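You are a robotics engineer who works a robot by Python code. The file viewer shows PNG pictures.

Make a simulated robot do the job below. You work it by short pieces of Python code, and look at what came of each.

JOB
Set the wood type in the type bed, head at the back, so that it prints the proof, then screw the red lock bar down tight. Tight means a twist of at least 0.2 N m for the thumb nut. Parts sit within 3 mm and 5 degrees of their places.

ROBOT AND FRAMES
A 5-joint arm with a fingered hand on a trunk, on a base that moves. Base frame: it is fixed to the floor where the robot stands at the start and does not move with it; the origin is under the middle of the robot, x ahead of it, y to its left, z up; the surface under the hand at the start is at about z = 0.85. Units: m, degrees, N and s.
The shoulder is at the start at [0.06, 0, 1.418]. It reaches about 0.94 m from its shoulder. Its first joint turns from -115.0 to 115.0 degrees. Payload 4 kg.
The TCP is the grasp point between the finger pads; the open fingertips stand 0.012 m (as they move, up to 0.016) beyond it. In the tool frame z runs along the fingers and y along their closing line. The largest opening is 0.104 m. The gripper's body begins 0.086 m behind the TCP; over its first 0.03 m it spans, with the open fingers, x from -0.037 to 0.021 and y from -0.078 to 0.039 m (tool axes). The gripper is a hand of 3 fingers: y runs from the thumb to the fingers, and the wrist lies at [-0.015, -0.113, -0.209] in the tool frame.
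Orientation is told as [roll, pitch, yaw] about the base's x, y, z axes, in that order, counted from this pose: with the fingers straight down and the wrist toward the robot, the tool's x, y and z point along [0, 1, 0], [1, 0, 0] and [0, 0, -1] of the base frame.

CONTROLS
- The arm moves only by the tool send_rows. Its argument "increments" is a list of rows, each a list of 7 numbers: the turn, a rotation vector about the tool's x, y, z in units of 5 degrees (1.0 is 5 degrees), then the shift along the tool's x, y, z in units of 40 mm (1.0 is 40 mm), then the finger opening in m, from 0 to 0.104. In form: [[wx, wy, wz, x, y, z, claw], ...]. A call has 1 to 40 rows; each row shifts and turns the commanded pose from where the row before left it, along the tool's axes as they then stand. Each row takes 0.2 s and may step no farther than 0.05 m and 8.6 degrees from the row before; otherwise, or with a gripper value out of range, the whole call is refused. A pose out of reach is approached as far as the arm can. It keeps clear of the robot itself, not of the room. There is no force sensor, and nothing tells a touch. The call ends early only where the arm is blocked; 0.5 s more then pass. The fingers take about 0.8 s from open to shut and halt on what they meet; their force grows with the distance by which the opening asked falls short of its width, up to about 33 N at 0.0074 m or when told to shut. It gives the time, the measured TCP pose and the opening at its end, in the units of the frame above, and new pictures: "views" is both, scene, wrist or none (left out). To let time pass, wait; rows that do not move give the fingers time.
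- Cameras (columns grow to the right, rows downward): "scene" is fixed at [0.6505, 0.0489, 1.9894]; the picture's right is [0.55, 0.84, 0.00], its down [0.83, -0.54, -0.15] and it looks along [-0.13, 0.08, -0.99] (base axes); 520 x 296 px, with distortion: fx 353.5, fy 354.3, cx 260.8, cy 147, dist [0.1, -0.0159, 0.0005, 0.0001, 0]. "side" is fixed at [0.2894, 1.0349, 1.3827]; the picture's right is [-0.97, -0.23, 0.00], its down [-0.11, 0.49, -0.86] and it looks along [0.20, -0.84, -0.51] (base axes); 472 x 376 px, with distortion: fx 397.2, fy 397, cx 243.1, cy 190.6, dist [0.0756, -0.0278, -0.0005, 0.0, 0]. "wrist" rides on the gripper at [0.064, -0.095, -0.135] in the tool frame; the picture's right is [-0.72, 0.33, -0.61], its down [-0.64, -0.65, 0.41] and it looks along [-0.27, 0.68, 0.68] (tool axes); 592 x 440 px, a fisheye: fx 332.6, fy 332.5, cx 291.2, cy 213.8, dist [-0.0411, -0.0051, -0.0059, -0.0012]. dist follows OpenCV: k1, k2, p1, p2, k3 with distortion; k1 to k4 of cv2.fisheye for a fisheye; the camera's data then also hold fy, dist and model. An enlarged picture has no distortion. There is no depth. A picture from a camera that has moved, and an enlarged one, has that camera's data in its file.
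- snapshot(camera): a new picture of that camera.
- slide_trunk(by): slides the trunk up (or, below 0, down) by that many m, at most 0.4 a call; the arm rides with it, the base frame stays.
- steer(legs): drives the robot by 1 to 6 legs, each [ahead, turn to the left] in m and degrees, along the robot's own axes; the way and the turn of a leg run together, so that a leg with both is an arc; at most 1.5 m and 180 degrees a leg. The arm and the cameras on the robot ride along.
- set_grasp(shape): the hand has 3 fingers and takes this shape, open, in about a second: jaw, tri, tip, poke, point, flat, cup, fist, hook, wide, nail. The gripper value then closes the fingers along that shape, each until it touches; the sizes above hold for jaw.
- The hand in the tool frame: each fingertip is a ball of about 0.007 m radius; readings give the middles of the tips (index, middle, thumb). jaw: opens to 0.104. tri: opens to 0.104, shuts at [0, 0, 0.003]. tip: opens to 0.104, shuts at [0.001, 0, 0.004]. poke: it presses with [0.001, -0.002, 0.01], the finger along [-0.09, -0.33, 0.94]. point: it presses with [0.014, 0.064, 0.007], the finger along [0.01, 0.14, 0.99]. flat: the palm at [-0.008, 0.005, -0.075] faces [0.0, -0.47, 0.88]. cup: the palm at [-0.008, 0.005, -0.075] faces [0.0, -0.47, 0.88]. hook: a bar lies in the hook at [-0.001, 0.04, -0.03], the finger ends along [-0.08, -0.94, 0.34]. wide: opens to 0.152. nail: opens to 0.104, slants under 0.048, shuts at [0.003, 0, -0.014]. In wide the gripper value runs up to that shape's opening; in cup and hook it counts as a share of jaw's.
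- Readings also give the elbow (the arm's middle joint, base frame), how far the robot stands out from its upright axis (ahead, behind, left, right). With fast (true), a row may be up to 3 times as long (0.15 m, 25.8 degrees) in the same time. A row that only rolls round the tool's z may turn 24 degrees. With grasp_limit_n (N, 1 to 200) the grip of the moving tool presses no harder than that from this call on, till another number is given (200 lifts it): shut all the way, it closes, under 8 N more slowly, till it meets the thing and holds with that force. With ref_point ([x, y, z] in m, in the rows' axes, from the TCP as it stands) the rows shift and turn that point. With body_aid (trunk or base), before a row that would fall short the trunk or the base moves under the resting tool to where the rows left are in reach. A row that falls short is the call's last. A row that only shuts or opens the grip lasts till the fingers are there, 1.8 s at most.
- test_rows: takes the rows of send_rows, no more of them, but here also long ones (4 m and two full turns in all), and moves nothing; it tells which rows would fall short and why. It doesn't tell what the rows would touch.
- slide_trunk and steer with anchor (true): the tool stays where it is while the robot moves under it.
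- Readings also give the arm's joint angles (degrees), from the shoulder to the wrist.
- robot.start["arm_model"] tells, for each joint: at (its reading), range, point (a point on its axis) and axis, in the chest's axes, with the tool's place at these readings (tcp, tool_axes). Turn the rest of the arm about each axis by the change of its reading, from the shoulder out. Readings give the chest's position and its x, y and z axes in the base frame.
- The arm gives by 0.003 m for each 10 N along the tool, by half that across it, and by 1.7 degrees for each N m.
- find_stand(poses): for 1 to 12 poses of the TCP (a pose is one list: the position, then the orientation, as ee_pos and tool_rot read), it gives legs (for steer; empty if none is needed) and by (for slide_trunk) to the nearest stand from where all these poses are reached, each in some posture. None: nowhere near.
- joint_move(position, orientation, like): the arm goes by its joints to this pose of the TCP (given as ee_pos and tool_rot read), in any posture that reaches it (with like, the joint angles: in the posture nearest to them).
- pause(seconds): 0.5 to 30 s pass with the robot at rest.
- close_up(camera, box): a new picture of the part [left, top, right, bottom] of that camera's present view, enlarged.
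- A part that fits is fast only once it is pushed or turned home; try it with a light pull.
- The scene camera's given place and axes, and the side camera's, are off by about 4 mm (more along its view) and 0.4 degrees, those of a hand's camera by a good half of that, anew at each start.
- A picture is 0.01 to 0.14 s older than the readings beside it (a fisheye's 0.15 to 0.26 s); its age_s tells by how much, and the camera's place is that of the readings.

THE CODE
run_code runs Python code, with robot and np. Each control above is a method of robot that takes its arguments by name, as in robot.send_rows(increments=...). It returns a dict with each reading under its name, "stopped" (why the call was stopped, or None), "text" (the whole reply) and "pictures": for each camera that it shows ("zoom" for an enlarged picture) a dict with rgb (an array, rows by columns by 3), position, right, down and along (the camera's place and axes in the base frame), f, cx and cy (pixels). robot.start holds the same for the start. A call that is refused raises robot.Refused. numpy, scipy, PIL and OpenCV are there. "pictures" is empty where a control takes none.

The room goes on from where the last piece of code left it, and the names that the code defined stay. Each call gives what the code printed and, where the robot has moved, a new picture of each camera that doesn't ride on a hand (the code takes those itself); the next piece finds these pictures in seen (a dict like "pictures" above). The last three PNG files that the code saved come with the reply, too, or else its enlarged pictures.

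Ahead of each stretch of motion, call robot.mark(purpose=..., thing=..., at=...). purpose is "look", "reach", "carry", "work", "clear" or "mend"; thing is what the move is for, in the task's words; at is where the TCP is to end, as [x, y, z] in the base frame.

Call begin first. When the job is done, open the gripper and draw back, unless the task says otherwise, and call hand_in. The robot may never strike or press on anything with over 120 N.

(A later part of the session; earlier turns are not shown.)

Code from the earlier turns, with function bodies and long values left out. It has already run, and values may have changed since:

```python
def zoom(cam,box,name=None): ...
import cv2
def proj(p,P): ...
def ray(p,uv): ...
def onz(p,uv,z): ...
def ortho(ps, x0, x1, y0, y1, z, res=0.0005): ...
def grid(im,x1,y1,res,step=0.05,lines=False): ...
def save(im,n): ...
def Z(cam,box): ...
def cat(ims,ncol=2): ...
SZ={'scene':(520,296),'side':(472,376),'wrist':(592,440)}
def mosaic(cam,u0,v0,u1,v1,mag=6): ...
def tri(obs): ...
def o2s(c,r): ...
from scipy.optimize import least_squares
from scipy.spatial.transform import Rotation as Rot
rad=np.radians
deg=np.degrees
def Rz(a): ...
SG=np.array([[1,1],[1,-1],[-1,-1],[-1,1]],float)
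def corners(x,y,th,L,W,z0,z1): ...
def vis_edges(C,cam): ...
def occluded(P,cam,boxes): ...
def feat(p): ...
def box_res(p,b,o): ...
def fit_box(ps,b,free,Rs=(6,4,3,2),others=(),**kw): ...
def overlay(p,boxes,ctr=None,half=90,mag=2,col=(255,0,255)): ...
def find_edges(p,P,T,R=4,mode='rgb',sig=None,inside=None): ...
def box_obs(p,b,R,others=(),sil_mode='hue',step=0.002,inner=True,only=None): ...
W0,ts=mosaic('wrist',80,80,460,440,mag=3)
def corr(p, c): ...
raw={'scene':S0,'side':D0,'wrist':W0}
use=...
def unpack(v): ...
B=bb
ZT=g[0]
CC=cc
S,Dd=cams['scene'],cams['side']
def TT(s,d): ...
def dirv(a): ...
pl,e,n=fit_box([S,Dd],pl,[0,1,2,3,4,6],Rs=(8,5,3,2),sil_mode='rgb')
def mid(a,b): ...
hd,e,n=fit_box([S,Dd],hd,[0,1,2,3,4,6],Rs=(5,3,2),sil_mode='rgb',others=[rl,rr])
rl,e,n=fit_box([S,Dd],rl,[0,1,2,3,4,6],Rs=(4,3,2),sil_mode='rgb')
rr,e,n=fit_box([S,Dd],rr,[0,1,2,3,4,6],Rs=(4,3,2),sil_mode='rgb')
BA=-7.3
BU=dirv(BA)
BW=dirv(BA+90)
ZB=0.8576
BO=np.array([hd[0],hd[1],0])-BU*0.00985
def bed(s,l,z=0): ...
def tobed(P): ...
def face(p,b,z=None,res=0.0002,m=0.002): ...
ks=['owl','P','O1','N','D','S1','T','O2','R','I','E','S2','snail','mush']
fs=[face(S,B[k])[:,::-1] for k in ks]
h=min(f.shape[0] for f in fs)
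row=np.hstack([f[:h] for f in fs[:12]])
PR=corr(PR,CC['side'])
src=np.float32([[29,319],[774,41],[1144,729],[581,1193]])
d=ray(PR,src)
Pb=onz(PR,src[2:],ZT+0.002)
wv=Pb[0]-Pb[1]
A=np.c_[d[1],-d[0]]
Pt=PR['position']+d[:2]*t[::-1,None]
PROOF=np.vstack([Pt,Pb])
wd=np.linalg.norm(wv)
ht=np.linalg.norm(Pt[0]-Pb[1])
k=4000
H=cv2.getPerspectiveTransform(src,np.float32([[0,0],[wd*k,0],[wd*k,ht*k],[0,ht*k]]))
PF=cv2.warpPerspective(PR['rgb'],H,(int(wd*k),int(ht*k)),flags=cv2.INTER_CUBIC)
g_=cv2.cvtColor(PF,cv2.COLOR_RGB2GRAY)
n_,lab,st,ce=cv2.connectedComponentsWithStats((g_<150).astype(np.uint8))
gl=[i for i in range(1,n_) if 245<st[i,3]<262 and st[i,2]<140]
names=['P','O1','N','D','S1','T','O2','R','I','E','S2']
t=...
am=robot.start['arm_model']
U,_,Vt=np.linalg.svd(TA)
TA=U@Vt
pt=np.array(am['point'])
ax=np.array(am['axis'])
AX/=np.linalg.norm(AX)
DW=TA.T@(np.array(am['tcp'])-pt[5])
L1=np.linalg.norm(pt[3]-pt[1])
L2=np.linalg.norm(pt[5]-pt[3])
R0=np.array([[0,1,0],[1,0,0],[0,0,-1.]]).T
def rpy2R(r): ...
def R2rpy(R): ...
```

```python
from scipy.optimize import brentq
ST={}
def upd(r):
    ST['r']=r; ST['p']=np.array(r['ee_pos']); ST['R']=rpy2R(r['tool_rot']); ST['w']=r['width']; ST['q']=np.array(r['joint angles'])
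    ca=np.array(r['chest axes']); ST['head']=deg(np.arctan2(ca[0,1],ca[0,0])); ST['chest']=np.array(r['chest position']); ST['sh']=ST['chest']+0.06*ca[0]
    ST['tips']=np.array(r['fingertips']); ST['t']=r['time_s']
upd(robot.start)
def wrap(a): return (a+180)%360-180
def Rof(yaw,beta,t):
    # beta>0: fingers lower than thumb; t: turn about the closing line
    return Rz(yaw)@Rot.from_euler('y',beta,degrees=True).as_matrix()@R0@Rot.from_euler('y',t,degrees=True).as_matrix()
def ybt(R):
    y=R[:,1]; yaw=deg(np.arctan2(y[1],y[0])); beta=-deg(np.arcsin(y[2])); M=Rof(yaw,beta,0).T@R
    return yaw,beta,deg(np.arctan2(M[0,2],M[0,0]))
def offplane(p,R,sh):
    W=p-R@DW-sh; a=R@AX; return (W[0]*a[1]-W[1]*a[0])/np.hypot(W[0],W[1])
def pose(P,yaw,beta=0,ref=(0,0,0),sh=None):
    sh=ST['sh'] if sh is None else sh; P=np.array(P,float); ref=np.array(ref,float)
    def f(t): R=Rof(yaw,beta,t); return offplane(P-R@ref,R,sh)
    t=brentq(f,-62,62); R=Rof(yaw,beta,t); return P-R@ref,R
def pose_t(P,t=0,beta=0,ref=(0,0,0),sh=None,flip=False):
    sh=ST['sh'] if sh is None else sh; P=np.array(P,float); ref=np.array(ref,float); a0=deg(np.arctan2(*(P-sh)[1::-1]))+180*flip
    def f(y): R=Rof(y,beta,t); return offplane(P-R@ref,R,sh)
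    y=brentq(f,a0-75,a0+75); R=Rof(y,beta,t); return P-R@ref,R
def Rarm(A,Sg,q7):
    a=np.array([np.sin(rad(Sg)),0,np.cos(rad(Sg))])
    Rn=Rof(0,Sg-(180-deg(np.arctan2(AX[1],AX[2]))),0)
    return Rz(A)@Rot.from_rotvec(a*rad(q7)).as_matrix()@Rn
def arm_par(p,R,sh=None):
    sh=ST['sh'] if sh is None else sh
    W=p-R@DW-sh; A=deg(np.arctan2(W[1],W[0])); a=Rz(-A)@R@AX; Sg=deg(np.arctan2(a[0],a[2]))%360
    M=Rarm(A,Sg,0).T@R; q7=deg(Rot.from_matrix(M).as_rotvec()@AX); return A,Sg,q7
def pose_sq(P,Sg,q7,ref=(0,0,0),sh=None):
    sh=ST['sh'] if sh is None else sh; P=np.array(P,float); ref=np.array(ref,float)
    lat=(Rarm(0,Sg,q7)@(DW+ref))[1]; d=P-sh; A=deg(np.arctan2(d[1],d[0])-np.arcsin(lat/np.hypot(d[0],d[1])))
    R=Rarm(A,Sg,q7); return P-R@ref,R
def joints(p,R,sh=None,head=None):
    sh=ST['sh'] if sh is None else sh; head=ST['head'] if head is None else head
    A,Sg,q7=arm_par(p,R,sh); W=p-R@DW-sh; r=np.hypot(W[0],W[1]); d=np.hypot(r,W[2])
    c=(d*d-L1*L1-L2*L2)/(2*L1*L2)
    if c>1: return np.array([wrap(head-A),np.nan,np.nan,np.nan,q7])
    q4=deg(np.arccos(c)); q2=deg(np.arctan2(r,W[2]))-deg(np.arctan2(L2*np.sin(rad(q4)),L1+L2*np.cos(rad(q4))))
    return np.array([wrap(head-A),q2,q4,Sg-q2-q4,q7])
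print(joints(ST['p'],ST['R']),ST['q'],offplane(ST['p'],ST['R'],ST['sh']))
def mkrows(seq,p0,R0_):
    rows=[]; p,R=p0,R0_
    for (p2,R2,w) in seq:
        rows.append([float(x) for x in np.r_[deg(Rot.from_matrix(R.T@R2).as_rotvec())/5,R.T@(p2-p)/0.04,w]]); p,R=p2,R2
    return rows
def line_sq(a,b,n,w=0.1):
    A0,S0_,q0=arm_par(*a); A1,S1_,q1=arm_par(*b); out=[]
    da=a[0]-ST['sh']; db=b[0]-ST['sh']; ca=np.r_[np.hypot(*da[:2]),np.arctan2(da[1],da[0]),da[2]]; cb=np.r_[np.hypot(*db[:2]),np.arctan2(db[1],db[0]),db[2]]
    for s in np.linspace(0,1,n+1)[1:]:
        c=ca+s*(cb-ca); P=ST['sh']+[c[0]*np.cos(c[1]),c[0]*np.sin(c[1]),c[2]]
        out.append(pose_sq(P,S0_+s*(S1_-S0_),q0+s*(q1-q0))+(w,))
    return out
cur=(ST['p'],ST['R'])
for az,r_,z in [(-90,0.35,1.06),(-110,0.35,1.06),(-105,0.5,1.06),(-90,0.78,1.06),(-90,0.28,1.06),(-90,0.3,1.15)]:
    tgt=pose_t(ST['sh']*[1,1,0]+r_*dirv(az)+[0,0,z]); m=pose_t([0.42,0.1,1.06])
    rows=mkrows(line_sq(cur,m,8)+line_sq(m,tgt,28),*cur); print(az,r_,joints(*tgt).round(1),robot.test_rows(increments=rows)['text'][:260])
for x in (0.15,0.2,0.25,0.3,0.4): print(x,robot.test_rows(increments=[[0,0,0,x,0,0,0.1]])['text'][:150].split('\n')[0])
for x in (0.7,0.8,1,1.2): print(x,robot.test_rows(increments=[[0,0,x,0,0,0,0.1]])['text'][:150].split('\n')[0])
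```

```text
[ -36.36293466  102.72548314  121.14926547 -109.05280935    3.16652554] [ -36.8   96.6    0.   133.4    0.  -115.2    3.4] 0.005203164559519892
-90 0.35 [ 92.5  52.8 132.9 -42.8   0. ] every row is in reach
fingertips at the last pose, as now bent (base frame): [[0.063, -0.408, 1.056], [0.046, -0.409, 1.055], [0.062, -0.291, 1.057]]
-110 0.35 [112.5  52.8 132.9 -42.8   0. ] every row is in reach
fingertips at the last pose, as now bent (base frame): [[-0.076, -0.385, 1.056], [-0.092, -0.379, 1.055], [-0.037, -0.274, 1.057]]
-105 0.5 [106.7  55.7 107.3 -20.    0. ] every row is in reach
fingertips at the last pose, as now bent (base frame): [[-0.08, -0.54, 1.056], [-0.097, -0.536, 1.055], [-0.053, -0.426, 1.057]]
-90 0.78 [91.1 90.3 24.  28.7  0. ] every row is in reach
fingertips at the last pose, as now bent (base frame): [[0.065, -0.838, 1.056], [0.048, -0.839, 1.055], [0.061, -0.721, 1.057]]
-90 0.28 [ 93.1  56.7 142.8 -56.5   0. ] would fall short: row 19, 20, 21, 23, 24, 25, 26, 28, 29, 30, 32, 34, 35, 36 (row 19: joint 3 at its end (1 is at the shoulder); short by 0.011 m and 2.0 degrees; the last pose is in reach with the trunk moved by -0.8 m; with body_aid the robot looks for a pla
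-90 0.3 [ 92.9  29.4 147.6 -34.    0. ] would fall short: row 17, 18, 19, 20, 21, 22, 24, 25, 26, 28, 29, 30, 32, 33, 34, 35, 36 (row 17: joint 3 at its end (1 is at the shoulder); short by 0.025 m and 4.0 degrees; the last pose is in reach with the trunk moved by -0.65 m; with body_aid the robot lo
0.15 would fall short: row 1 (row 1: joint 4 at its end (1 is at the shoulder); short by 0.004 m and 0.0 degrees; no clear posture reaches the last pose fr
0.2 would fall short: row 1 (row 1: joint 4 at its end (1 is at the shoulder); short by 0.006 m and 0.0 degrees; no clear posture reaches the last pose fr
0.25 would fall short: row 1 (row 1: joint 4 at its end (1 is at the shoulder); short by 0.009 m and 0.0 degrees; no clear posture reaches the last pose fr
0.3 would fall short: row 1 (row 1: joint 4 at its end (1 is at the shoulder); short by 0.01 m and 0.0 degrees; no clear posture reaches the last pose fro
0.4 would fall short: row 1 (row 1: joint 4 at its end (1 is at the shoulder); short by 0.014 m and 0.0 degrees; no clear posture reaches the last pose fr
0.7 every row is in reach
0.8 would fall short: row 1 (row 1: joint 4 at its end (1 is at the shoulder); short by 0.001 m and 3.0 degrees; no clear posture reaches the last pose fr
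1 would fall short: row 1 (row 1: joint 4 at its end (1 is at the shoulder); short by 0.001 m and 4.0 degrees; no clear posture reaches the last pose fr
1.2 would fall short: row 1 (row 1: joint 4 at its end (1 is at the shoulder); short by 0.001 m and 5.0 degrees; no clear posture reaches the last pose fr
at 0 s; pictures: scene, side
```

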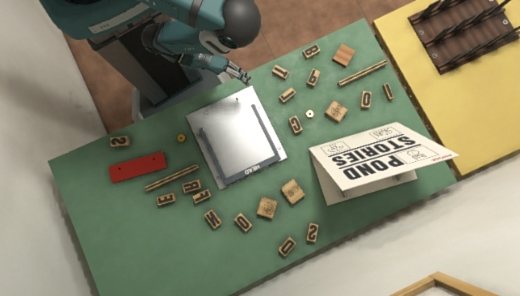

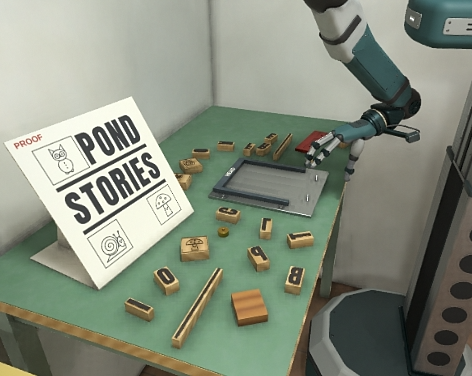

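```python
def joints(p,R,sh=None,head=None):
    sh=ST['sh'] if sh is None else sh; head=ST['head'] if head is None else head
    A,Sg,q7=arm_par(p,R,sh); W=p-R@DW-sh; r=np.hypot(W[0],W[1]); d=np.hypot(r,W[2])
    c=(d*d-L1*L1-L2*L2)/(2*L1*L2)
    if c>1: return np.array([wrap(head-A),np.nan,np.nan,np.nan,q7])
    q4=deg(np.arccos(c)); q2=deg(np.arctan2(r,W[2]))-deg(np.arctan2(L2*np.sin(rad(q4)),L1+L2*np.cos(rad(q4))))
    return np.array([wrap(head-A),q2-6.27,q4+12.3,Sg-q2-q4-6.03,q7])
from scipy.optimize import minimize_scalar
def R2(a): c,s=np.cos(rad(a)),np.sin(rad(a)); return np.array([[c,-s],[s,c]])
def poly(b): return corners(*b)[:4,:2]
def pt_box(P,b):
    q=np.abs((np.atleast_2d(P)-b[:2])@R2(b[2]))-b[3:5]/2
    return np.linalg.norm(np.maximum(q,0),axis=1)+np.minimum(q.max(1),0)
def rim(b,n=8):
    c=poly(b); return np.vstack([c[i]+np.linspace(0,1,n,endpoint=False)[:,None]*(c[(i+1)%4]-c[i]) for i in range(4)])
def box_box(a,b): return min(pt_box(rim(a),b).min(),pt_box(poly(b),a).min())
RB=0.0072
def face_frame(b,f,sgn):
    # f: 0 top(+x) 1 left(+y) 2 foot 3 right ; n inward normal, e toward the pushed end
    n=-R2(90*f)@[1,0.]; dn=b[3+(f%2)]/2; de=b[4-(f%2)]/2; e=R2(-90*sgn)@n
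    return n,e,dn,de
def sim_sweep(b,f,dth,gam=25,edge=0.004,ds=0.001,cs=1.0):
    b=np.array(b,float); sgn=np.sign(dth); n,e,dn,de=face_frame(b,f,sgn); xi=de-edge; th0=b[2]
    cor=SG*b[3:5]/2*cs; out=[]
    for it in range(400):
        r=-n*dn+e*xi; out.append((b.copy(),b[:2]+R2(b[2])@(r-n*RB)))
        rem=dth-(b[2]-th0)
        if abs(rem)<0.02: break
        v=n*np.cos(rad(gam))+e*np.sin(rad(gam)); d=cor-r; pd=np.c_[-d[:,1],d[:,0]]
        om=minimize_scalar(lambda o: np.sqrt(((v+o*pd)**2).sum(1)+0.003).sum(),bounds=(-60,60),method='bounded').x
        s=min(ds,abs(rad(rem)/om)) if om*sgn>0 else ds
        vc=v+om*np.array([r[1],-r[0]]); b[:2]+=R2(b[2]+deg(om*s)/2)@vc*s; b[2]+=deg(om*s); xi-=RB*abs(om*s)
    return out
def sweep_multi(b,f,dth,seg=50,**kw):
    n=int(np.ceil(abs(dth)/seg)); out=[]
    for i in range(n):
        o=sim_sweep(b,f,dth/n,**kw); out+=o; b=o[-1][0]
    return out
NUT={'nutL':np.array([0.4967,0.3429]),'nutR':onz(S,(537,644),ZT+0.012)[:2]}
FIX={'plate':pl,'card':np.array([0.716,0.393,-16.1,0.18,0.30,ZT,ZT+0.003])}
def obstacles(skip=()):
    o={k:b for k,b in B.items() if k not in skip}; o.update(FIX)
    for k,c in NUT.items():
        if k not in skip: o[k]=np.array([c[0],c[1],0,0.024,0.024,ZT,ZT+0.012])
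    return o
def table_margin(P):
    P=np.atleast_2d(P); s=P@BU[:2]; l=P@BW[:2]
    return min((s-0.238).min(),(0.845-s).min(),(0.71-l).min(),(l+0.42).min())
def clear(path,k):
    o=obstacles([k]); best=(9,None)
    for b,fp in path[::3]+[path[-1]]:
        for j,ob in o.items():
            if np.linalg.norm(ob[:2]-b[:2])>0.3: continue
            d=min(box_box(b,ob),pt_box(fp,ob)[0]-RB)
            if d<best[0]: best=(d,j)
        d=table_margin(poly(b))
        if d<best[0]: best=(d,'edge')
    return best
def azim(P,sh=None): sh=ST['sh'] if sh is None else sh; return deg(np.arctan2(P[1]-sh[1],P[0]-sh[0]))
WD={'owl':63.1,'P':27.2,'O1':27.2,'N':27.5,'D':27.5}
def slots(order,gap=0.5):
    tot=sum(WD[k] for k in order)+gap*(len(order)-1); l=tot/2; o={}
    for k in order: o[k]=l-WD[k]/2; l-=WD[k]+gap
    return o
LS=slots(['D','N','O1','P','owl']); SS={k:48. for k in LS}
def want(k,P,shp=None,shq=None,flip=0):
    # heading that k must have at P so that the same grip sets it square in its slot
    q=bed(SS[k],LS[k],ZT+0.012); p_,R_=pose(q,BA,sh=shq); A,Sg,q7=arm_par(p_,R_,shq)
    p2,R2_=pose_sq([P[0],P[1],ZT+0.012],Sg,q7,sh=shp); return ybt(R2_)[0]+flip
def options(k,**kw):
    res=[]
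    for f in range(4):
        d=wrap(want(k,B[k][:2],**kw)-B[k][2])
        for it in range(3):
            path=sweep_multi(B[k],f,d); d=wrap(want(k,path[-1][0][:2],**kw)-B[k][2])
        c=clear(path,k); e=path[-1][0]
        ends=np.array([e[:2]+s*(e[3]/2+0.014)*dirv(e[2])[:2] for s in (1,-1)]); room=min(pt_box(ends,ob).min() for ob in obstacles([k]).values())-RB
        print(k,'face',f,'turn %.0f'%d,'end',e[:2].round(3),'clear %.0f'%(c[0]*1000),c[1],'room %.0f'%(room*1000),'finger',path[0][1].round(3),path[-1][1].round(3)); res.append(path)
    return res
ST['sh']=np.array([0.06,0,1.418]); ST['head']=0
print(LS,NUT)
OP={k:options(k) for k in ['P','owl','D','O1','N']}
```

```text
{'D': 73.5, 'N': 45.5, 'O1': 17.65, 'P': -10.049999999999999, 'owl': -55.7} {'nutL': array([0.4967, 0.3429]), 'nutR': array([ 0.33847671, -0.05186674])}
P face 0 turn 100 end [0.3   0.444] clear -23 edge room -15 finger [0.428 0.397] [0.321 0.47 ]
P face 1 turn 89 end [0.381 0.382] clear 16 T room -5 finger [0.407 0.449] [0.356 0.391]
P face 2 turn 81 end [0.486 0.384] clear 6 mush room -15 finger [0.376 0.442] [0.458 0.366]
P face 3 turn 91 end [0.422 0.459] clear 16 rule2 room -3 finger [0.397 0.39 ] [0.447 0.45 ]
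owl face 0 turn 95 end [0.628 0.209] clear 11 card room 4 finger [0.705 0.124] [0.657 0.235]
owl face 1 turn 85 end [0.613 0.101] clear 1 snail room 2 finger [0.713 0.18 ] [0.597 0.14 ]
owl face 2 turn 84 end [0.714 0.103] clear -16 snail room -1 finger [0.646 0.187] [0.68  0.083]
owl face 3 turn 93 end [0.739 0.22 ] clear -21 card room 10 finger [0.638 0.132] [0.76  0.183]
D face 0 turn -136 end [ 0.711 -0.042] clear -11 O1 room -18 finger [0.805 0.083] [ 0.737 -0.063]
D face 1 turn -130 end [0.852 0.018] clear -26 edge room 68 finger [0.779 0.064] [0.875 0.03 ]
D face 2 turn -121 end [0.88  0.142] clear -38 edge room 13 finger [0.804 0.014] [0.85  0.156]
D face 3 turn -125 end [0.757 0.077] clear 17 snail room 22 finger [0.831 0.033] [0.734 0.063]
O1 face 0 turn -35 end [ 0.629 -0.027] clear 34 snail room 36 finger [ 0.705 -0.029] [ 0.658 -0.045]
O1 face 1 turn -37 end [ 0.674 -0.045] clear 22 snail room 47 finger [ 0.688 -0.001] [ 0.699 -0.034]
O1 face 2 turn -34 end [ 0.711 -0.025] clear 24 snail room 26 finger [ 0.636 -0.024] [ 0.683 -0.008]
O1 face 3 turn -33 end [ 0.667 -0.009] clear 18 snail room 36 finger [ 0.654 -0.051] [ 0.643 -0.022]
N face 0 turn -40 end [ 0.564 -0.092] clear -9 F room -11 finger [ 0.645 -0.106] [ 0.589 -0.115]
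N face 1 turn -42 end [ 0.611 -0.121] clear 28 O1 room 28 finger [ 0.631 -0.076] [ 0.637 -0.114]
N face 2 turn -39 end [ 0.656 -0.105] clear 26 F room 38 finger [ 0.577 -0.092] [ 0.632 -0.082]
N face 3 turn -38 end [ 0.61  -0.079] clear 32 F room 24 finger [ 0.591 -0.122] [ 0.584 -0.088]
at 0 s; pictures: none, as the robot has not moved
```

```python
def room_of(k,e,off=0.011):
    ends=np.array([e[:2]+s*(e[3]/2+off)*dirv(e[2])[:2] for s in (1,-1)]); d={j:pt_box(ends,ob).min()-RB for j,ob in obstacles([k]).items()}
    j=min(d,key=d.get); return d[j],j
def plan_sweep(k,f,gam=25,d0=None,b=None,**kw):
    b=B[k] if b is None else b
    d=wrap(want(k,b[:2],**kw)-b[2]) if d0 is None else d0
    for it in range(3):
        path=sweep_multi(b,f,d,gam=gam); d+=wrap(want(k,path[-1][0][:2],**kw)-b[2]-d)
    return path,d
def options(k,gams=(25,),faces=range(4),**kw):
    for f in faces:
        for gm in gams:
            path,d=plan_sweep(k,f,gm,**kw); c=clear(path,k); e=path[-1][0]; r=room_of(k,e)
            print(k,'face',f,'gam',gm,'turn %.0f'%d,'end',e[:2].round(3),'clear %.0f'%(c[0]*1000),c[1],'room %.0f'%(r[0]*1000),r[1],'finger',path[0][1].round(3),path[-1][1].round(3))
options('P',(0,12,25,38,50),(1,3)); options('owl',(15,25,38,50),(0,1))
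def topview(paths=(),x0=0.2,x1=0.87,y0=-0.33,y1=0.68,res=0.0008):
    im=np.full((int((x1-x0)/res),int((y1-y0)/res),3),235,np.uint8)
    px=lambda P:np.int32(np.c_[(y1-np.atleast_2d(P)[:,1])/res,(x1-np.atleast_2d(P)[:,0])/res])
    for k,b in obstacles().items():
        cv2.polylines(im,[px(poly(b))],True,(0,0,0),1); cv2.putText(im,k,tuple(px(b[:2])[0]+[-10,4]),0,0.4,(0,0,0),1)
    for pa in paths:
        for b,fp in pa[::10]: cv2.polylines(im,[px(poly(b))],True,(150,180,255),1)
        cv2.polylines(im,[px(poly(pa[-1][0]))],True,(0,0,255),2); cv2.polylines(im,[px(np.array([f for b,f in pa]))],False,(255,0,0),1)
    return grid(im,x1,y1,res,0.1)
save(topview([plan_sweep('P',1,38)[0],plan_sweep('owl',0,38)[0],plan_sweep('D',3)[0],plan_sweep('O1',1)[0],plan_sweep('N',1)[0]]),'a.png')
```

```text
P face 1 gam 0 turn 86 end [0.41  0.373] clear 9 L room 13 L finger [0.407 0.449] [0.385 0.383]
P face 1 gam 12 turn 87 end [0.395 0.374] clear 14 L room 7 T finger [0.407 0.449] [0.37  0.384]
P face 1 gam 25 turn 89 end [0.381 0.382] clear 16 T room -2 T finger [0.407 0.449] [0.356 0.391]
P face 1 gam 38 turn 91 end [0.368 0.392] clear 11 T room 4 T finger [0.407 0.449] [0.343 0.4  ]
P face 1 gam 50 turn 92 end [0.353 0.401] clear 1 B room 18 T finger [0.407 0.449] [0.328 0.409]
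P face 3 gam 0 turn 94 end [0.389 0.47 ] clear 20 blank room 18 B finger [0.397 0.39 ] [0.415 0.463]
P face 3 gam 12 turn 93 end [0.407 0.468] clear 23 rule2 room 17 rule2 finger [0.397 0.39 ] [0.432 0.461]
P face 3 gam 25 turn 91 end [0.422 0.459] clear 16 rule2 room -0 rule2 finger [0.397 0.39 ] [0.447 0.45 ]
P face 3 gam 38 turn 89 end [0.436 0.446] clear 11 rule2 room 4 rule2 finger [0.397 0.39 ] [0.461 0.437]
P face 3 gam 50 turn 87 end [0.449 0.435] clear 18 rule2 room 17 rule2 finger [0.397 0.39 ] [0.474 0.425]
owl face 0 gam 15 turn 95 end [0.609 0.199] clear 6 plate room -10 plate finger [0.705 0.124] [0.639 0.225]
owl face 0 gam 25 turn 95 end [0.628 0.209] clear 11 card room 7 plate finger [0.705 0.124] [0.657 0.235]
owl face 0 gam 38 turn 95 end [0.654 0.214] clear -2 card room 16 card finger [0.705 0.124] [0.684 0.24 ]
owl face 0 gam 50 turn 95 end [0.678 0.218] clear -12 card room 6 card finger [0.705 0.124] [0.708 0.244]
owl face 1 gam 15 turn 83 end [0.614 0.08 ] clear -3 snail room -8 snail finger [0.713 0.18 ] [0.599 0.119]
owl face 1 gam 25 turn 85 end [0.613 0.101] clear 1 snail room 5 plate finger [0.713 0.18 ] [0.597 0.14 ]
owl face 1 gam 38 turn 88 end [0.613 0.127] clear 15 plate room 2 plate finger [0.713 0.18 ] [0.596 0.165]
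owl face 1 gam 50 turn 90 end [0.616 0.149] clear 15 plate room 2 plate finger [0.713 0.18 ] [0.598 0.187]
at 0 s; pictures: a.png
```

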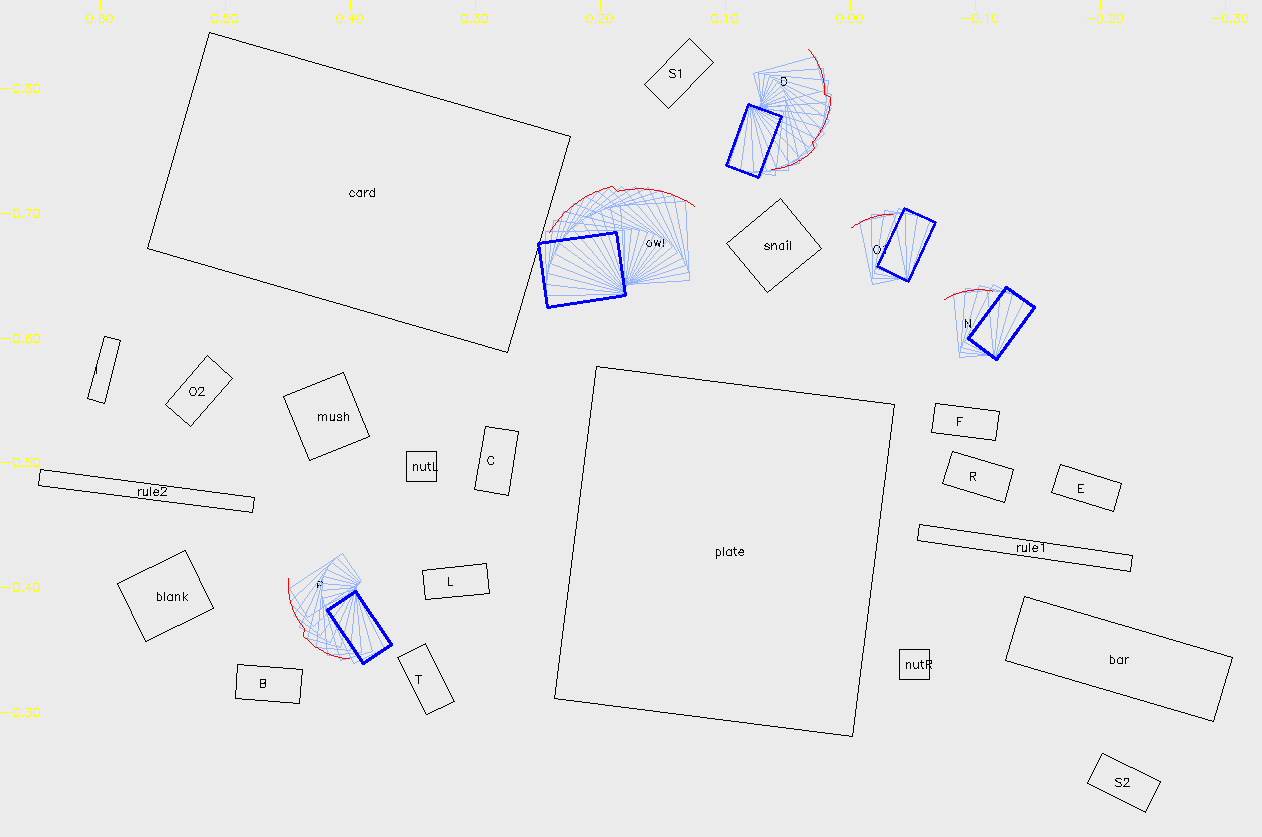

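```python
LOG=[]; CM={}
CM['p']=np.array(am['tcp'])+[0,0,1.418]; CM['R']=Rarm(36.76,114.77,3.35); CM['w']=0.104
SH=np.array([0.06,0,1.418]); HEAD=0.0
_upd=upd
def upd2(r):
    _upd(r); ST['sh_r']=ST['sh']; ST['head_r']=ST['head']; ST['sh']=np.r_[SH[:2],ST['sh'][2]]; ST['head']=HEAD
def rep(r,tag=''):
    upd2(r); dp=(ST['p']-CM['p'])*1000; dr=deg(Rot.from_matrix(ST['R']@CM['R'].T).as_rotvec())
    LOG.append(dict(t=r['time_s'],p=ST['p'],R=ST['R'],cp=CM['p'].copy(),cR=CM['R'].copy(),q=ST['q'],chest=ST['chest'],head=ST['head_r'],tips=ST['tips'],w=ST['w'],tag=tag,xy=r['robot x, y, heading']))
    print(tag,'t',r['time_s'],'tcp',ST['p'],'err mm',dp.round(1),'deg',dr.round(2),'w',ST['w'],('STOP '+str(r['stopped'])) if r['stopped'] else '')
def run(seq,tag='',**kw):
    for i in range(0,len(seq),40):
        part=seq[i:i+40]; rows=mkrows(part,CM['p'],CM['R'])
        r=robot.send_rows(increments=rows,**kw); CM['p'],CM['R'],CM['w']=part[-1]
        rep(r,tag)
        if r['stopped']: print(r['text']); raise RuntimeError('stopped')
    return r
def check(seq):
    J=np.array([joints(p,R) for p,R,w in seq]); lo=np.array([-112,-18,2,-115,-172]); hi=np.array([112,155,146.5,115,172])
    assert np.isfinite(J).all() and (J>=lo-0.5).all() and (J<=hi).all(),(np.nanmin(J,0),np.nanmax(J,0),np.isnan(J).any())
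    rows=np.array(mkrows(seq,CM['p'],CM['R'])); assert np.linalg.norm(rows[:,:3],axis=1).max()*5<8.55 and np.linalg.norm(rows[:,3:6],axis=1).max()*0.04<0.0499,'row too long'
    return J
def state(ref=(0,0,0)):
    A,Sg,q7=arm_par(CM['p'],CM['R']); return np.r_[CM['p']+CM['R']@np.array(ref,float),Sg,q7,CM['w']]
def traj(wps,ref=(0,0,0),blend=0.4,start=None,wmax=32):
    # wps: (P or None, (Sg,q7) or None, w or None, speed); the point ref follows P
    X=[state(ref) if start is None else start]; T=[0]
    for P,sq,w,v in wps:
        x=X[-1].copy()
        if P is not None: x[:3]=P
        if sq is not None: x[3:5]=sq
        if w is not None: x[5]=w
        ps=[pose_sq(y[:3],y[3],y[4],ref) for y in np.linspace(X[-1],x,7)]
        ang=max(deg(Rot.from_matrix(a[1].T@b[1]).magnitude()) for a,b in zip(ps,ps[1:]))*6
        dist=max(np.linalg.norm(a[0]-b[0]) for a,b in zip(ps,ps[1:]))*6
        T.append(T[-1]+max(dist/v,ang/wmax,abs(x[5]-X[-1][5])/0.12,1e-3)); X.append(x)
    X=np.array(X); T=np.array(T); n=max(1,int(np.ceil((T[-1]+blend)/0.2-1e-6))); ts=np.arange(1,n+1)*(T[-1]+blend)/n
    seq=[]
    for t in ts:
        tt=t-np.linspace(0,blend,21) if blend else np.array([t]); x=np.array([np.interp(tt,T,X[:,i]).mean() for i in range(6)])
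        seq.append(pose_sq(x[:3],x[3],x[4],ref)+(float(np.clip(x[5],0,0.104)),))
    return seq
def go(wps,ref=(0,0,0),blend=0.4,tag='',**kw):
    seq=traj(wps,ref,blend); check(seq); return run(seq,tag,**kw)
def mark(p,t,at): robot.mark(purpose=p,thing=t,at=[round(float(x),4) for x in at])
def shape(s):
    r=robot.set_grasp(shape=s); rep(r,s); print(r['fingertips']); return r
def trunk(by):
    r=robot.slide_trunk(by=by); CM['p']=CM['p']+[0,0,by]; rep(r,'trunk'); return r
fd=np.array([-0.09,-0.33,0.94]); fd/=np.linalg.norm(fd)
SQP=least_squares(lambda x:(Rarm(0,*x)@fd)[:2],[124,0]).x; print(SQP)
path,d=plan_sweep('P',3,10); F0=path[0][1]; n0=R2(B['P'][2])@face_frame(B['P'],3,1)[0]; F0=F0-n0*0.005
mark('reach','P sort',[F0[0],F0[1],0.92])
shape('poke')
PK=np.array([0.001,-0.002,0.01])-fd*0.007
go([([F0[0],F0[1],0.92+0.118],SQP,None,0.2)],ref=PK,tag='over P')
trunk(-0.118); print(ST['q'],joints(CM['p'],CM['R']).round(1),ST['chest'],ST['tips'])
w=robot.snapshot(camera='wrist')['pictures']['wrist']; save(w['rgb'],'a.png')
```

```text
[123.50097843   6.19411843]
poke t 1.6 tcp [0.2781 0.1846 0.9555] err mm [ 0.2  0.5 -0.1] deg [-0.01 -0.07 -0.05] w 0.0001 
[[0.0018, 0.007, 0.0046], [-0.0087, -0.0029, -0.0443], [0.0102, 0.002, -0.0394]]
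over P t 4.1 tcp [0.3949 0.3864 1.041 ] err mm [2.2 1.5 0. ] deg [-0.22  0.15 -0.01] w 0.0001 
trunk t 6.1 tcp [0.3931 0.3856 0.9257] err mm [0.4 0.7 2.7] deg [-0.02 -0.07 -0.01] w 0.0001 
[-47.   59.8   0.  123.1   0.  -59.4   6.1] [-47.   60.3 122.9 -59.7   6.2] [ 1.0000e-04 -1.0000e-04  1.3012e+00] [[ 0.0035  0.      0.0025]
 [-0.009  -0.0041 -0.0468]
 [ 0.0055 -0.0029 -0.0413]]
at 6 s; pictures: scene, side, a.png
```

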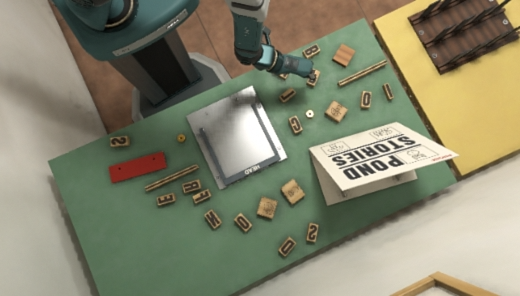

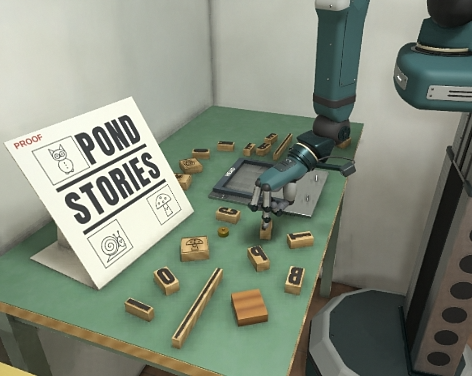

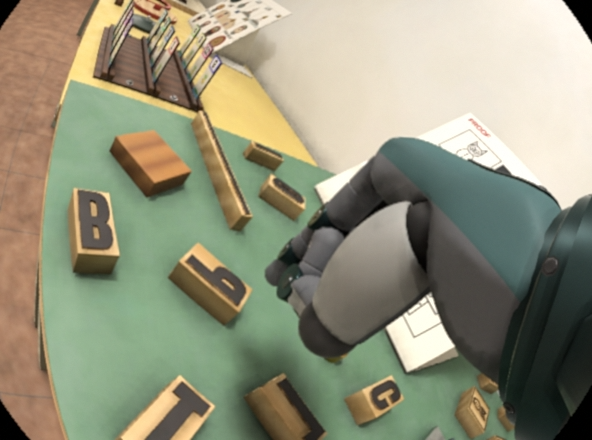

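```python
def shot(cam,P,mag=6,half=None):
    # enlarged picture round a point, with the mount corrected
    base={'scene':robot.start['pictures']['scene'],'side':robot.start['pictures']['side']}[cam]
    c=proj(base,P); W,H=SZ[cam]
    if half is None:
        bw,bh=W/mag,H/mag; u=float(np.clip(c[0]-bw/2,0,W-bw)); v=float(np.clip(c[1]-bh/2,0,H-bh)); p=Z(cam,[u,v,u+bw,v+bh])
    else: p,_=mosaic(cam,max(0,c[0]-half),max(0,c[1]-half),min(W,c[0]+half),min(H,c[1]+half),mag)
    p=dict(p); p['raw']={k:p[k] for k in('position','right','down','along')}; return corr(p,CC[cam])
def circ(p,Ps,r=0.007,half=80,mag=3,ctr=None):
    c=proj(p,Ps[0] if ctr is None else ctr); M=np.array([[mag,0,-mag*(c[0]-half)],[0,mag,-mag*(c[1]-half)]],float)
    im=cv2.warpAffine(p['rgb'],M,(int(2*half*mag),int(2*half*mag)),flags=cv2.INTER_CUBIC)
    for P in Ps:
        v=P-p['position']; v/=np.linalg.norm(v); a=np.cross(v,[0.3,0.2,1]); a/=np.linalg.norm(a); b=np.cross(v,a)
        for t in np.linspace(0,2*np.pi,28,endpoint=False):
            q=proj(p,P+r*(a*np.cos(t)+b*np.sin(t)))*mag+M[:,2]; cv2.circle(im,(int(q[0]*8),int(q[1]*8)),8,(255,0,255),-1,cv2.LINE_AA,3)
    return im
r=robot.snapshot(camera='wrist'); print(r['text'])
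print(robot.test_rows(increments=[[0,0,0,0,0,0,0.104]])['text'], (CM['p']+ST['tips']@CM['R'].T).round(4),(ST['p']+ST['tips']@ST['R'].T).round(4))
tipw=ST['p']+ST['R']@ST['tips'][0]
a=shot('side',tipw+[0,0,0.02]); b=shot('scene',tipw)
W1,_=mosaic('wrist',60,120,420,440,mag=3); W1c=corr(W1,CC['wrist'])
save(cat([circ(a,[tipw],half=130,mag=2,ctr=tipw+[0,0,0.025]),circ(b,[tipw],half=130,mag=2),circ(W1c,[tipw],half=130,mag=2)],3),'a.png')
for k in ['P','B','blank','T','L','C','O2','rule2']:
    b_,e,n=fit_box([W1c],B[k],[0,1,2],Rs=(12,8,5,3),inner=False); print(k,((b_-B[k])[:3]*[1000,1000,1]).round(2),e)
```

```text
taken
every row is in reach
fingertips at the last pose, as now bent (base frame): [[0.392, 0.388, 0.922], [0.389, 0.363, 0.967], [0.38, 0.376, 0.963]] [[0.3908 0.3881 0.9209]
 [0.3875 0.3622 0.9648]
 [0.3794 0.375  0.9613]] [[0.3912 0.3888 0.9237]
 [0.3879 0.363  0.9675]
 [0.3797 0.3758 0.964 ]]
P [-1.19  0.19  0.  ] 0.3937596401120372
B [-0.4  -0.08 -1.27] 0.8287982672350067
blank [-0.86 -0.97 -0.01] 1.3895423500927677
T [-0.15  1.84 -0.89] 0.639690635483332
L [-1.74  2.4  -0.22] 0.5099962900912114
C [-2.91  2.31  0.09] 0.6019927309066206
O2 [-2.71 -0.81 -0.73] 0.5346204976179266
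rule2 [-1.91 -0.34 -0.21] 0.20187073600473585
at 6 s; pictures: scene, side, a.png
```

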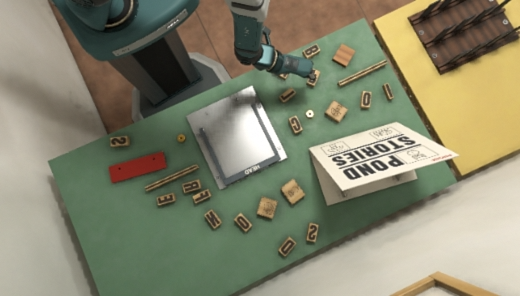

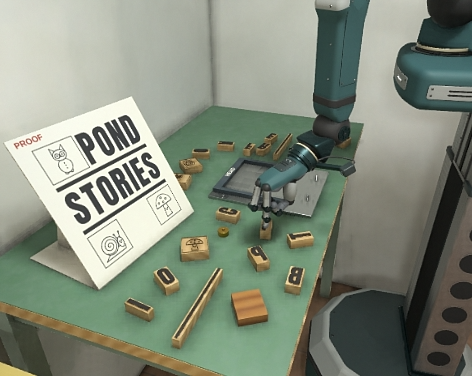

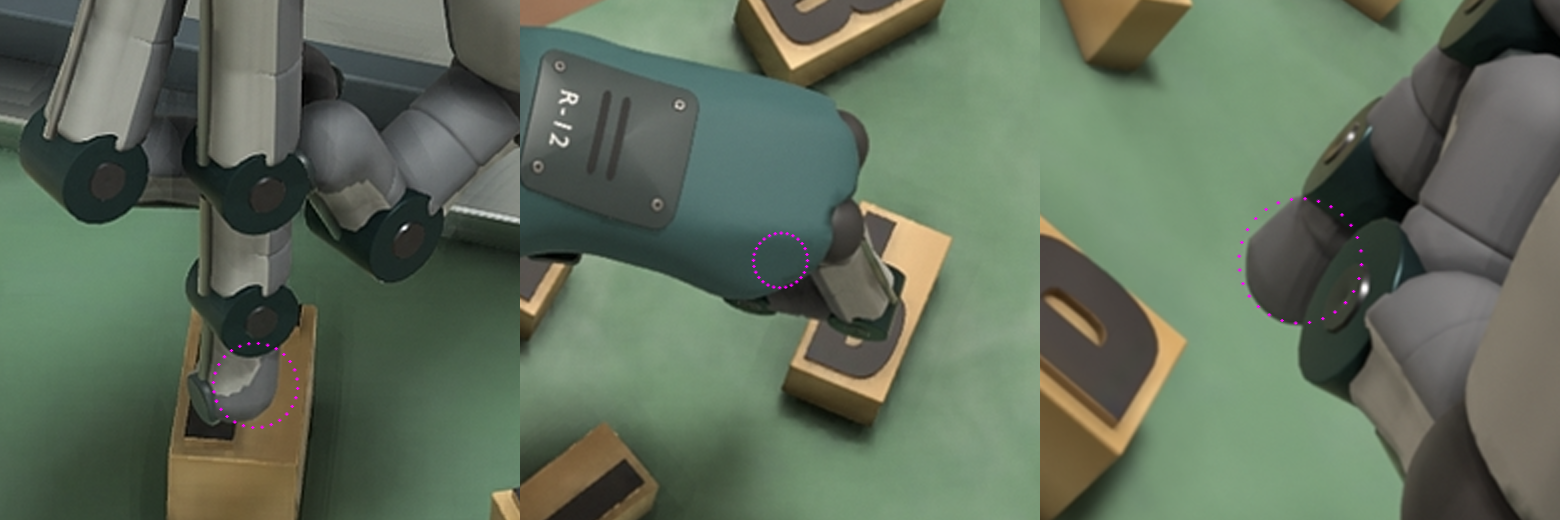

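```python
def camR(p):
    A=np.array([p['right'],p['down'],p['along']]).T; U,_,Vt=np.linalg.svd(A); return U@Vt
def setpose(p,pos,A):
    q=dict(p); q['position']=np.array(pos); q['right'],q['down'],q['along']=A.T; return q
def pnp(p,boxes,Rs=(14,9,6,4,3),others=None,modes=None,pri=(3,0.5)):
    feat(p); c=np.zeros(6); others=list(boxes) if others is None else others
    for R in Rs:
        q=corr(p,c); obs=[box_obs(q,b,R,[o for o in others if o is not b],inner=R<=4,sil_mode=(modes[i] if modes else 'hue'),step=0.0025) for i,b in enumerate(boxes)]
        def f(c):
            q=corr(p,c); return np.concatenate([box_res(q,b,o) for b,o in zip(boxes,obs)]+[c[:3]/pri[0],c[3:]/pri[1]])
        r=least_squares(f,c,loss='cauchy',f_scale=max(0.5,R/5)); c=r.x
    return corr(p,c),c,float(np.median(np.abs(r.fun))),len(r.fun)
VIEWS=[]
q0,c,e,n=pnp(corr(W0,CC['wrist']),[B[k] for k in use['wrist']],Rs=(4,3,2)); print(c.round(2),e,n); VIEWS.append((W0['position'],camR(W0),q0['position'],camR(q0)))
q1,c,e,n=pnp(W1c,[B[k] for k in ['P','B','blank','T','L','C','O2','rule2','I']]); print(c.round(2),e,n); VIEWS.append((W1['position'],camR(W1),q1['position'],camR(q1)))
for k in ['P','B','blank','T','L','C','O2','rule2']:
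    b_,e,n=fit_box([q1],B[k],[0,1,2,3,4,6],Rs=(5,3)); print(k,((b_-B[k])*[1000,1000,1,1000,1000,1000,1000]).round(2),round(e,2))
# fingertip middles as seen
tip_side=proj(a,tipw)+np.array([-15,0])/2; tip_wr=proj(W1c,tipw)+np.array([1,1])/2
TIPS=[(tipw,a['position'],ray(a,tip_side)[0])]; TIPW=[(tipw,W1,tip_wr)]
PIV=np.array([0.45,0.1,0.86])
def w2m(x,P): return PIV+(1+x[6]/1000)*Rot.from_rotvec(rad(x[3:6])).apply(P-PIV)+x[:3]/1000
def calib():
    def f(v):
        x,h=v[:7],v[7:]; out=[x[:3]/3,x[3:6]/0.3,x[6:]/4,h/np.array([1.8,1.8,3,.2,.2,.2])]
        for P,A,Pm,Am in VIEWS:
            q=corr(dict(position=P,right=A[:,0],down=A[:,1],along=A[:,2]),h); A2=Rot.from_rotvec(rad(x[3:6])).as_matrix()@camR(q)
            out+=[(w2m(x,q['position']+0.18*q['along'])-(Pm+0.18*Am[:,2]))*1000/0.6,deg(Rot.from_matrix(A2@Am.T).as_rotvec())/0.12]
        for P,c,d in TIPS: out.append(np.cross(w2m(x,P)-c,d)*1000/0.7)
        for P,p,uv in TIPW:
            q=corr(p,h); out.append(np.cross(P-q['position'],ray(q,uv)[0])*1000/0.5)
        return np.concatenate(out)
    r=least_squares(f,np.zeros(13)); print('map',r.x[:7].round(2),'eye',r.x[7:].round(2),'sd',np.sqrt(np.diag(np.linalg.inv(r.jac.T@r.jac)))[:7].round(2)); print(r.fun[13:].round(1)); return r.x[:7],r.x[7:]
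XM,HE=calib()
```

```text
[ 0.46 -0.05 -0.33 -0.   -0.02 -0.01] 0.2564647456694542 1171
[ 2.58 -0.75 -2.15 -0.05 -0.14 -0.04] 0.2537414745841107 1057
P [ 0.14  0.13  0.16  0.13  0.2   0.   -0.22] 0.06
B [-0.02  0.01 -0.   -0.01 -0.05  0.    0.05] 0.22
blank [ 0.09  0.21  0.08  0.13  0.1   0.   -0.16] 0.22
T [-0.15 -0.07 -0.09 -0.39 -0.04  0.    0.63] 0.18
L [ 0.17  0.07 -0.13  0.13  0.32  0.   -0.27] 0.18
C [ 0.3  -0.1   0.05  0.63  0.08  0.   -0.27] 0.07
O2 [ 0.7   0.67  0.06 -0.02  1.98  0.   -0.19] 0.2
rule2 [ 0.29 -0.15  0.05  0.6  -0.4   0.   -0.27] 0.05
map [ 2.56  0.98 -0.69  0.11  0.07  0.06 -3.04] eye [-0.67 -0.61 -1.62 -0.09 -0.21 -0.09] sd [0.87 0.91 0.87 0.14 0.16 0.13 2.59]
[-0.2 -0.3  1.1  0.   0.3  0.   0.   0.4 -1.2  0.5 -0.7 -0.3  0.3  0.
  0.  -0.1 -0.1 -0.2]
at 6 s; pictures: none, as the robot has not moved
```

```python
def calib():
    def f(v):
        x,h=v[:7],v[7:]; out=[x[:3]/3,x[3:6]/np.array([0.01,0.01,0.3]),x[6:]/3,h/np.array([1.8,1.8,3,.2,.2,.2])]
        for P,A,Pm,Am in VIEWS:
            q=corr(dict(position=P,right=A[:,0],down=A[:,1],along=A[:,2]),h); A2=Rot.from_rotvec(rad(x[3:6])).as_matrix()@camR(q)
            out+=[(w2m(x,q['position']+0.18*q['along'])-(Pm+0.18*Am[:,2]))*1000/0.6,deg(Rot.from_matrix(A2@Am.T).as_rotvec())/0.12]
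        for P,c,d in TIPS: out.append(np.cross(w2m(x,P)-c,d)*1000/0.7)
        for P,p,uv in TIPW:
            q=corr(p,h); out.append(np.cross(P-q['position'],ray(q,uv)[0])*1000/0.5)
        return np.concatenate(out)
    r=least_squares(f,np.zeros(13)); print('map',r.x[:7].round(2),'eye',r.x[7:].round(2),'sd',np.sqrt(np.diag(np.linalg.inv(r.jac.T@r.jac)))[:7].round(2),'rms',np.sqrt(np.mean(r.fun[13:]**2)).round(2)); return r.x[:7],r.x[7:]
STUD={'L':np.array([0.3261,0.1687,0.876]),'R':np.array([0.313,0.060,0.876])}
BED={'plate':pl,'head':hd,'left':rl,'right':rr}
def apply_map(x,h):
    global BO,BA,BU,BW,ZT,ZB,VIEWS,TIPS
    s=1+x[6]/1000; Rm=Rz(-x[5]); m=lambda P:PIV+Rm@(np.array(P)-x[:3]/1000-PIV)/s
    def mb(b):
        c=m([b[0],b[1],b[5]]); b[6]=m([b[0],b[1],b[6]])[2]; b[0],b[1],b[5]=c; b[2]-=x[5]; b[3:5]/=s
    for b in list(B.values())+list(BED.values())+[FIX['card']]: mb(b)
    for k in NUT: NUT[k]=m(np.r_[NUT[k],ZT])[:2]
    for k in STUD: STUD[k]=m(STUD[k])
    ZB=m(np.r_[BO[:2],ZB])[2]; ZT=m(np.r_[BO[:2],ZT])[2]; BO=m(BO+[0,0,ZT])*[1,1,0]; BA-=x[5]; BU=dirv(BA); BW=dirv(BA+90)
    for k in ('scene','side'):
        q=corr(raw[k],CC[k]); A=camR(raw[k]); CC[k]=np.r_[A.T@(m(q['position'])-raw[k]['position'])*1000,deg(Rot.from_matrix(A.T@Rm@camR(q)).as_rotvec())]
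    VIEWS=[(P,A,m(Pm),Rm@Am) for P,A,Pm,Am in VIEWS]; TIPS=[(P,m(c),Rm@d) for P,c,d in TIPS]; CC['wrist']=h
    print('ZT',ZT,'ZB',ZB,'BO',BO,BA)
apply_map(*calib())
def wshot(P=None,half=110,mag=3):
    if P is None: box=(60,120,420,440)
    else:
        cam=dict(robot.start['pictures']['wrist']); A0=rpy2R(robot.start['tool_rot']).T@camR(cam)
        cam=setpose(cam,ST['p']+ST['R']@[0.064,-0.095,-0.135],ST['R']@A0); c=proj(cam,P); box=(max(0,c[0]-half),max(0,c[1]-half),min(592,c[0]+half),min(440,c[1]+half))
    p,_=mosaic('wrist',*box,mag=mag); q=corr(p,CC['wrist']); q['raw']=(p['position'],camR(p)); return q
def classes(p):
    if 'cls' not in p:
        im=feat(p); R_,G_,B_=im[...,0],im[...,1],im[...,2]; s=R_+G_+B_+30
        p['cls']=(((R_-B_)/s>0.10)&(R_>G_+2),((G_-R_)/s>0.035)&((G_-B_)/s>0.025))
    return p['cls']
def coarse(ps,b,rng=(0.008,12),others=(),bgs=None):
    b=np.array(b,float); data=[]
    for ip,p in enumerate(ps):
        wood,green=classes(p); C=corners(*b); uv=proj(p,C); dist=np.linalg.norm(C.mean(0)-p['position']); pxm=p['f']/dist
        mg=(rng[0]*2+0.01)*pxm; lo=np.maximum(uv.min(0)-mg,0).astype(int); hi=np.minimum(uv.max(0)+mg,wood.shape[::-1]).astype(int)
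        if (hi-lo).min()<10: continue
        sc=min(1,1/(pxm*0.0005)); sl=(slice(lo[1],hi[1]),slice(lo[0],hi[0]))
        wd=cv2.resize(wood[sl].astype(np.float32),None,fx=sc,fy=sc,interpolation=cv2.INTER_AREA); gr=cv2.resize(green[sl].astype(np.float32),None,fx=sc,fy=sc,interpolation=cv2.INTER_AREA)
        for o in others:
            if np.linalg.norm(o[:2]-b[:2])<0.16: cv2.fillConvexPoly(wd,cv2.convexHull(np.int32((proj(p,corners(*o))-lo)*sc*16)),0,8,4)
        data.append((p,lo,sc,wd-gr-0.02))
    def score(v):
        C=corners(v[0],v[1],v[2],*b[3:]); s=0
        for p,lo,sc,m in data:
            k=np.zeros(m.shape,np.uint8); cv2.fillConvexPoly(k,cv2.convexHull(np.int32((proj(p,C)-lo)*sc*16)),1,8,4); s+=m[k>0].sum()
        return s
    best=(-1e9,None)
    for d0 in (0,-rng[1],rng[1]):
        v=b[:3]+[0,0,d0]; sv=score(v); st=np.array([rng[0]/2,rng[0]/2,rng[1]/2])
        for lev in range(5):
            imp=True; it=0
            while imp and it<8:
                imp=False; it+=1
                for d in np.vstack([np.eye(3),-np.eye(3),[[1,1,0],[1,-1,0],[-1,1,0],[-1,-1,0]]]):
                    s=score(v+d*st)
                    if s>sv: v=v+d*st; sv=s; imp=True
            st=st/2
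        if sv>best[0]: best=(sv,v)
    b[:3]=best[1]; return b
def near(k,P,r=0.16): return [b for j,b in B.items() if j!=k and np.linalg.norm(b[:2]-P[:2])<r]
def locate(k,guess,cams=('wrist','side','scene'),rng=(0.008,12),show='a.png'):
    ctr=corners(*guess).mean(0); ps=[wshot(ctr) if c=='wrist' else shot(c,ctr) for c in cams]; oth=near(k,guess,0.3)
    b=coarse(ps,guess,rng,oth); each=[fit_box([p],b,[0,1,2],Rs=(8,5,3) if c=='wrist' else (4,3,2),others=oth,inner=False) for c,p in zip(cams,ps)]
    print(k,'guess',np.round(guess[:3],4),'coarse',b[:3].round(4)); 
    for c,(bb_,e,n) in zip(cams,each): print('  ',c,bb_[:3].round(4),round(e,2),n)
    if show: save(cat([overlay(p,[e[0]],half=(230 if c=='wrist' else 115),mag=(0.9 if c=='wrist' else 1.8)) for c,p,e in zip(cams,ps,each)],3),show)
    return {c:e[0] for c,e in zip(cams,each)},ps
PK=np.array([0.0035,0,0.0025]); HP=0.011
def resync(a=1.0):
    CM['p']=CM['p']+a*(ST['p']-CM['p'])
resync(0.6)
def sweep_wps(k,f,d,gam,back=0.004,b=None):
    b=B[k] if b is None else b
    path=sim_sweep(b,f,d,gam=gam); n=R2(b[2])@face_frame(b,f,np.sign(d))[0]; z=ZT+HP
    pts=[path[0][1]-n*back]+[fp for _,fp in path[::4]]+[path[-1][1]]
    return [np.r_[q,z] for q in pts],path
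pts,path=sweep_wps('P',3,46,10,0.005)
mark('work','turn P sort upright',pts[-1])
go([(pts[0]+[0,0,0.025],None,None,0.12),(pts[0],None,None,0.06)]+[(q,None,None,0.035) for q in pts[1:]],ref=PK,blend=0.2,tag='P nudge')
E,ps=locate('P',path[-1][0])
```

```text
map [ 2.72  0.64 -0.18  0.    0.    0.06 -2.35] eye [-0.54 -0.53 -1.57 -0.08 -0.25  0.01] sd [0.84 0.83 0.6  0.01 0.01 0.13 2.25] rms 0.54
ZT 0.8514722862085523 ZB 0.8577750085174223 BO [0.53558725 0.08586394 0.        ] -7.363180731853322
P nudge t 8.8 tcp [0.4261 0.4174 0.8653] err mm [1.2 0.3 0.8] deg [-0.02  0.2  -0.08] w 0.0001 
P guess [  0.411    0.4437 -10.5162] coarse [  0.4157   0.4457 -14.6412]
   wrist [  0.4186   0.4462 -15.7868] 0.22 78
   side [  0.4157   0.4453 -14.5959] 0.21 96
   scene [  0.4154   0.4454 -14.8304] 0.16 47
at 9 s; pictures: scene, side, a.png
```

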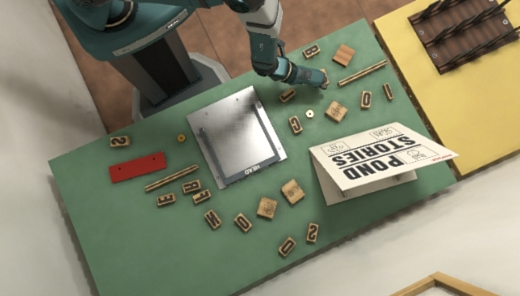

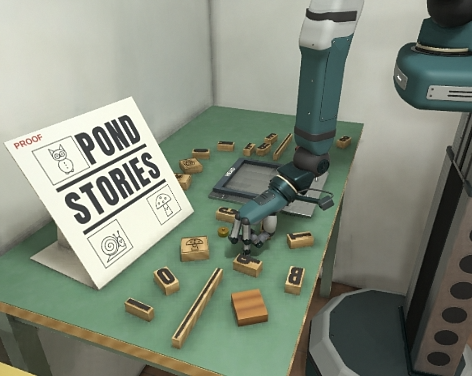

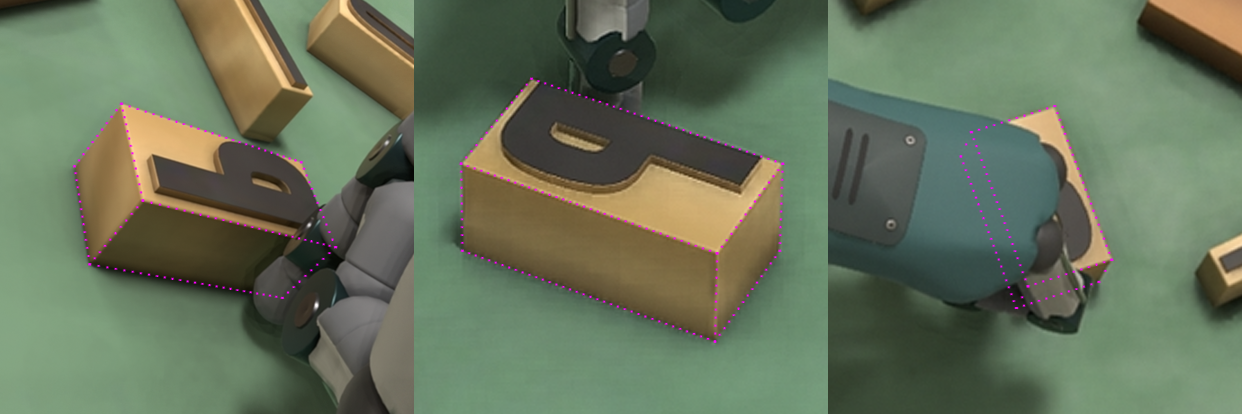

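```python
bP0=B['P'].copy(); B['P'],e,n=fit_box(ps[1:],E['side'],[0,1,2],Rs=(3,2),inner=False); print(B['P'])
tipw=ST['p']+ST['R']@ST['tips'][0]; print('tips',ST['tips'][0],'ball in P frame',((tipw[:2]-B['P'][:2])@R2(B['P'][2])*1000).round(1),tipw[2]-ZT,'plan',((path[-1][1]-path[-1][0][:2])@R2(path[-1][0][2])*1000).round(1))
def addview(keys,w=None,extra=(),modes=None):
    w=wshot() if w is None else w
    bs=[B[k] for k in keys]+list(extra)
    q,c,e,n=pnp(w,bs,others=list(B.values())+list(extra),modes=modes); print('pnp',c.round(2),round(e,2),n); VIEWS.append((w['raw'][0],w['raw'][1],q['position'],camR(q))); return q
q=addview(['P','B','blank','rule2','O2','I'])
x_,h_=calib()
save(cv2.resize(overlay(q,[B[k] for k in ['P','B','blank','rule2','O2','I']],half=500,mag=1),None,fx=0.8,fy=0.8,interpolation=cv2.INTER_AREA),'a.png')
for L_ in LOG: print(L_['tag'],L_['chest'],round(L_['head'],2),L_['xy'],(joints(L_['p'],L_['R'],np.r_[0.06,0,L_['chest'][2]])-L_['q'][[0,1,3,5,6]]).round(2))
```

```text
[  0.41563436   0.44527498 -14.62850482   0.05171164   0.02717395
   0.85147229   0.87218843]
tips [ 0.0033 -0.0011  0.0028] ball in P frame [ 14.1 -22.5] 0.011138840586885967 plan [ 16.1 -20.8]
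pnp [-1.11  1.2  -3.58 -0.04  0.04 -0.  ] 0.28 683
map [ 0.26  0.97 -0.19 -0.    0.    0.13 -4.67] eye [-0.88 -1.03 -3.13 -0.16 -0.16  0.05] sd [0.82 0.78 0.58 0.01 0.01 0.11 1.97] rms 0.9
poke [-5.0000e-04  9.0000e-04  1.4178e+00] 0.0 [0.0021, -0.0039, 0.2] [-0.25 -0.08 -0.01  0.02  0.05]
over P [-5.0000e-04  9.0000e-04  1.4178e+00] 0.0 [0.0021, -0.0039, 0.2] [ 0.04  0.22 -0.46  0.41  0.03]
trunk [ 1.0000e-04 -1.0000e-04  1.3012e+00] 0.0 [0.0021, -0.0039, 0.2] [-0.11  0.02  0.03 -0.08  0.09]
P nudge [1.0000e-04 0.0000e+00 1.3012e+00] 0.0 [0.0021, -0.0039, 0.2] [ 0.05 -0.06  0.09  0.02 -0.01]
at 9 s; pictures: a.png
```

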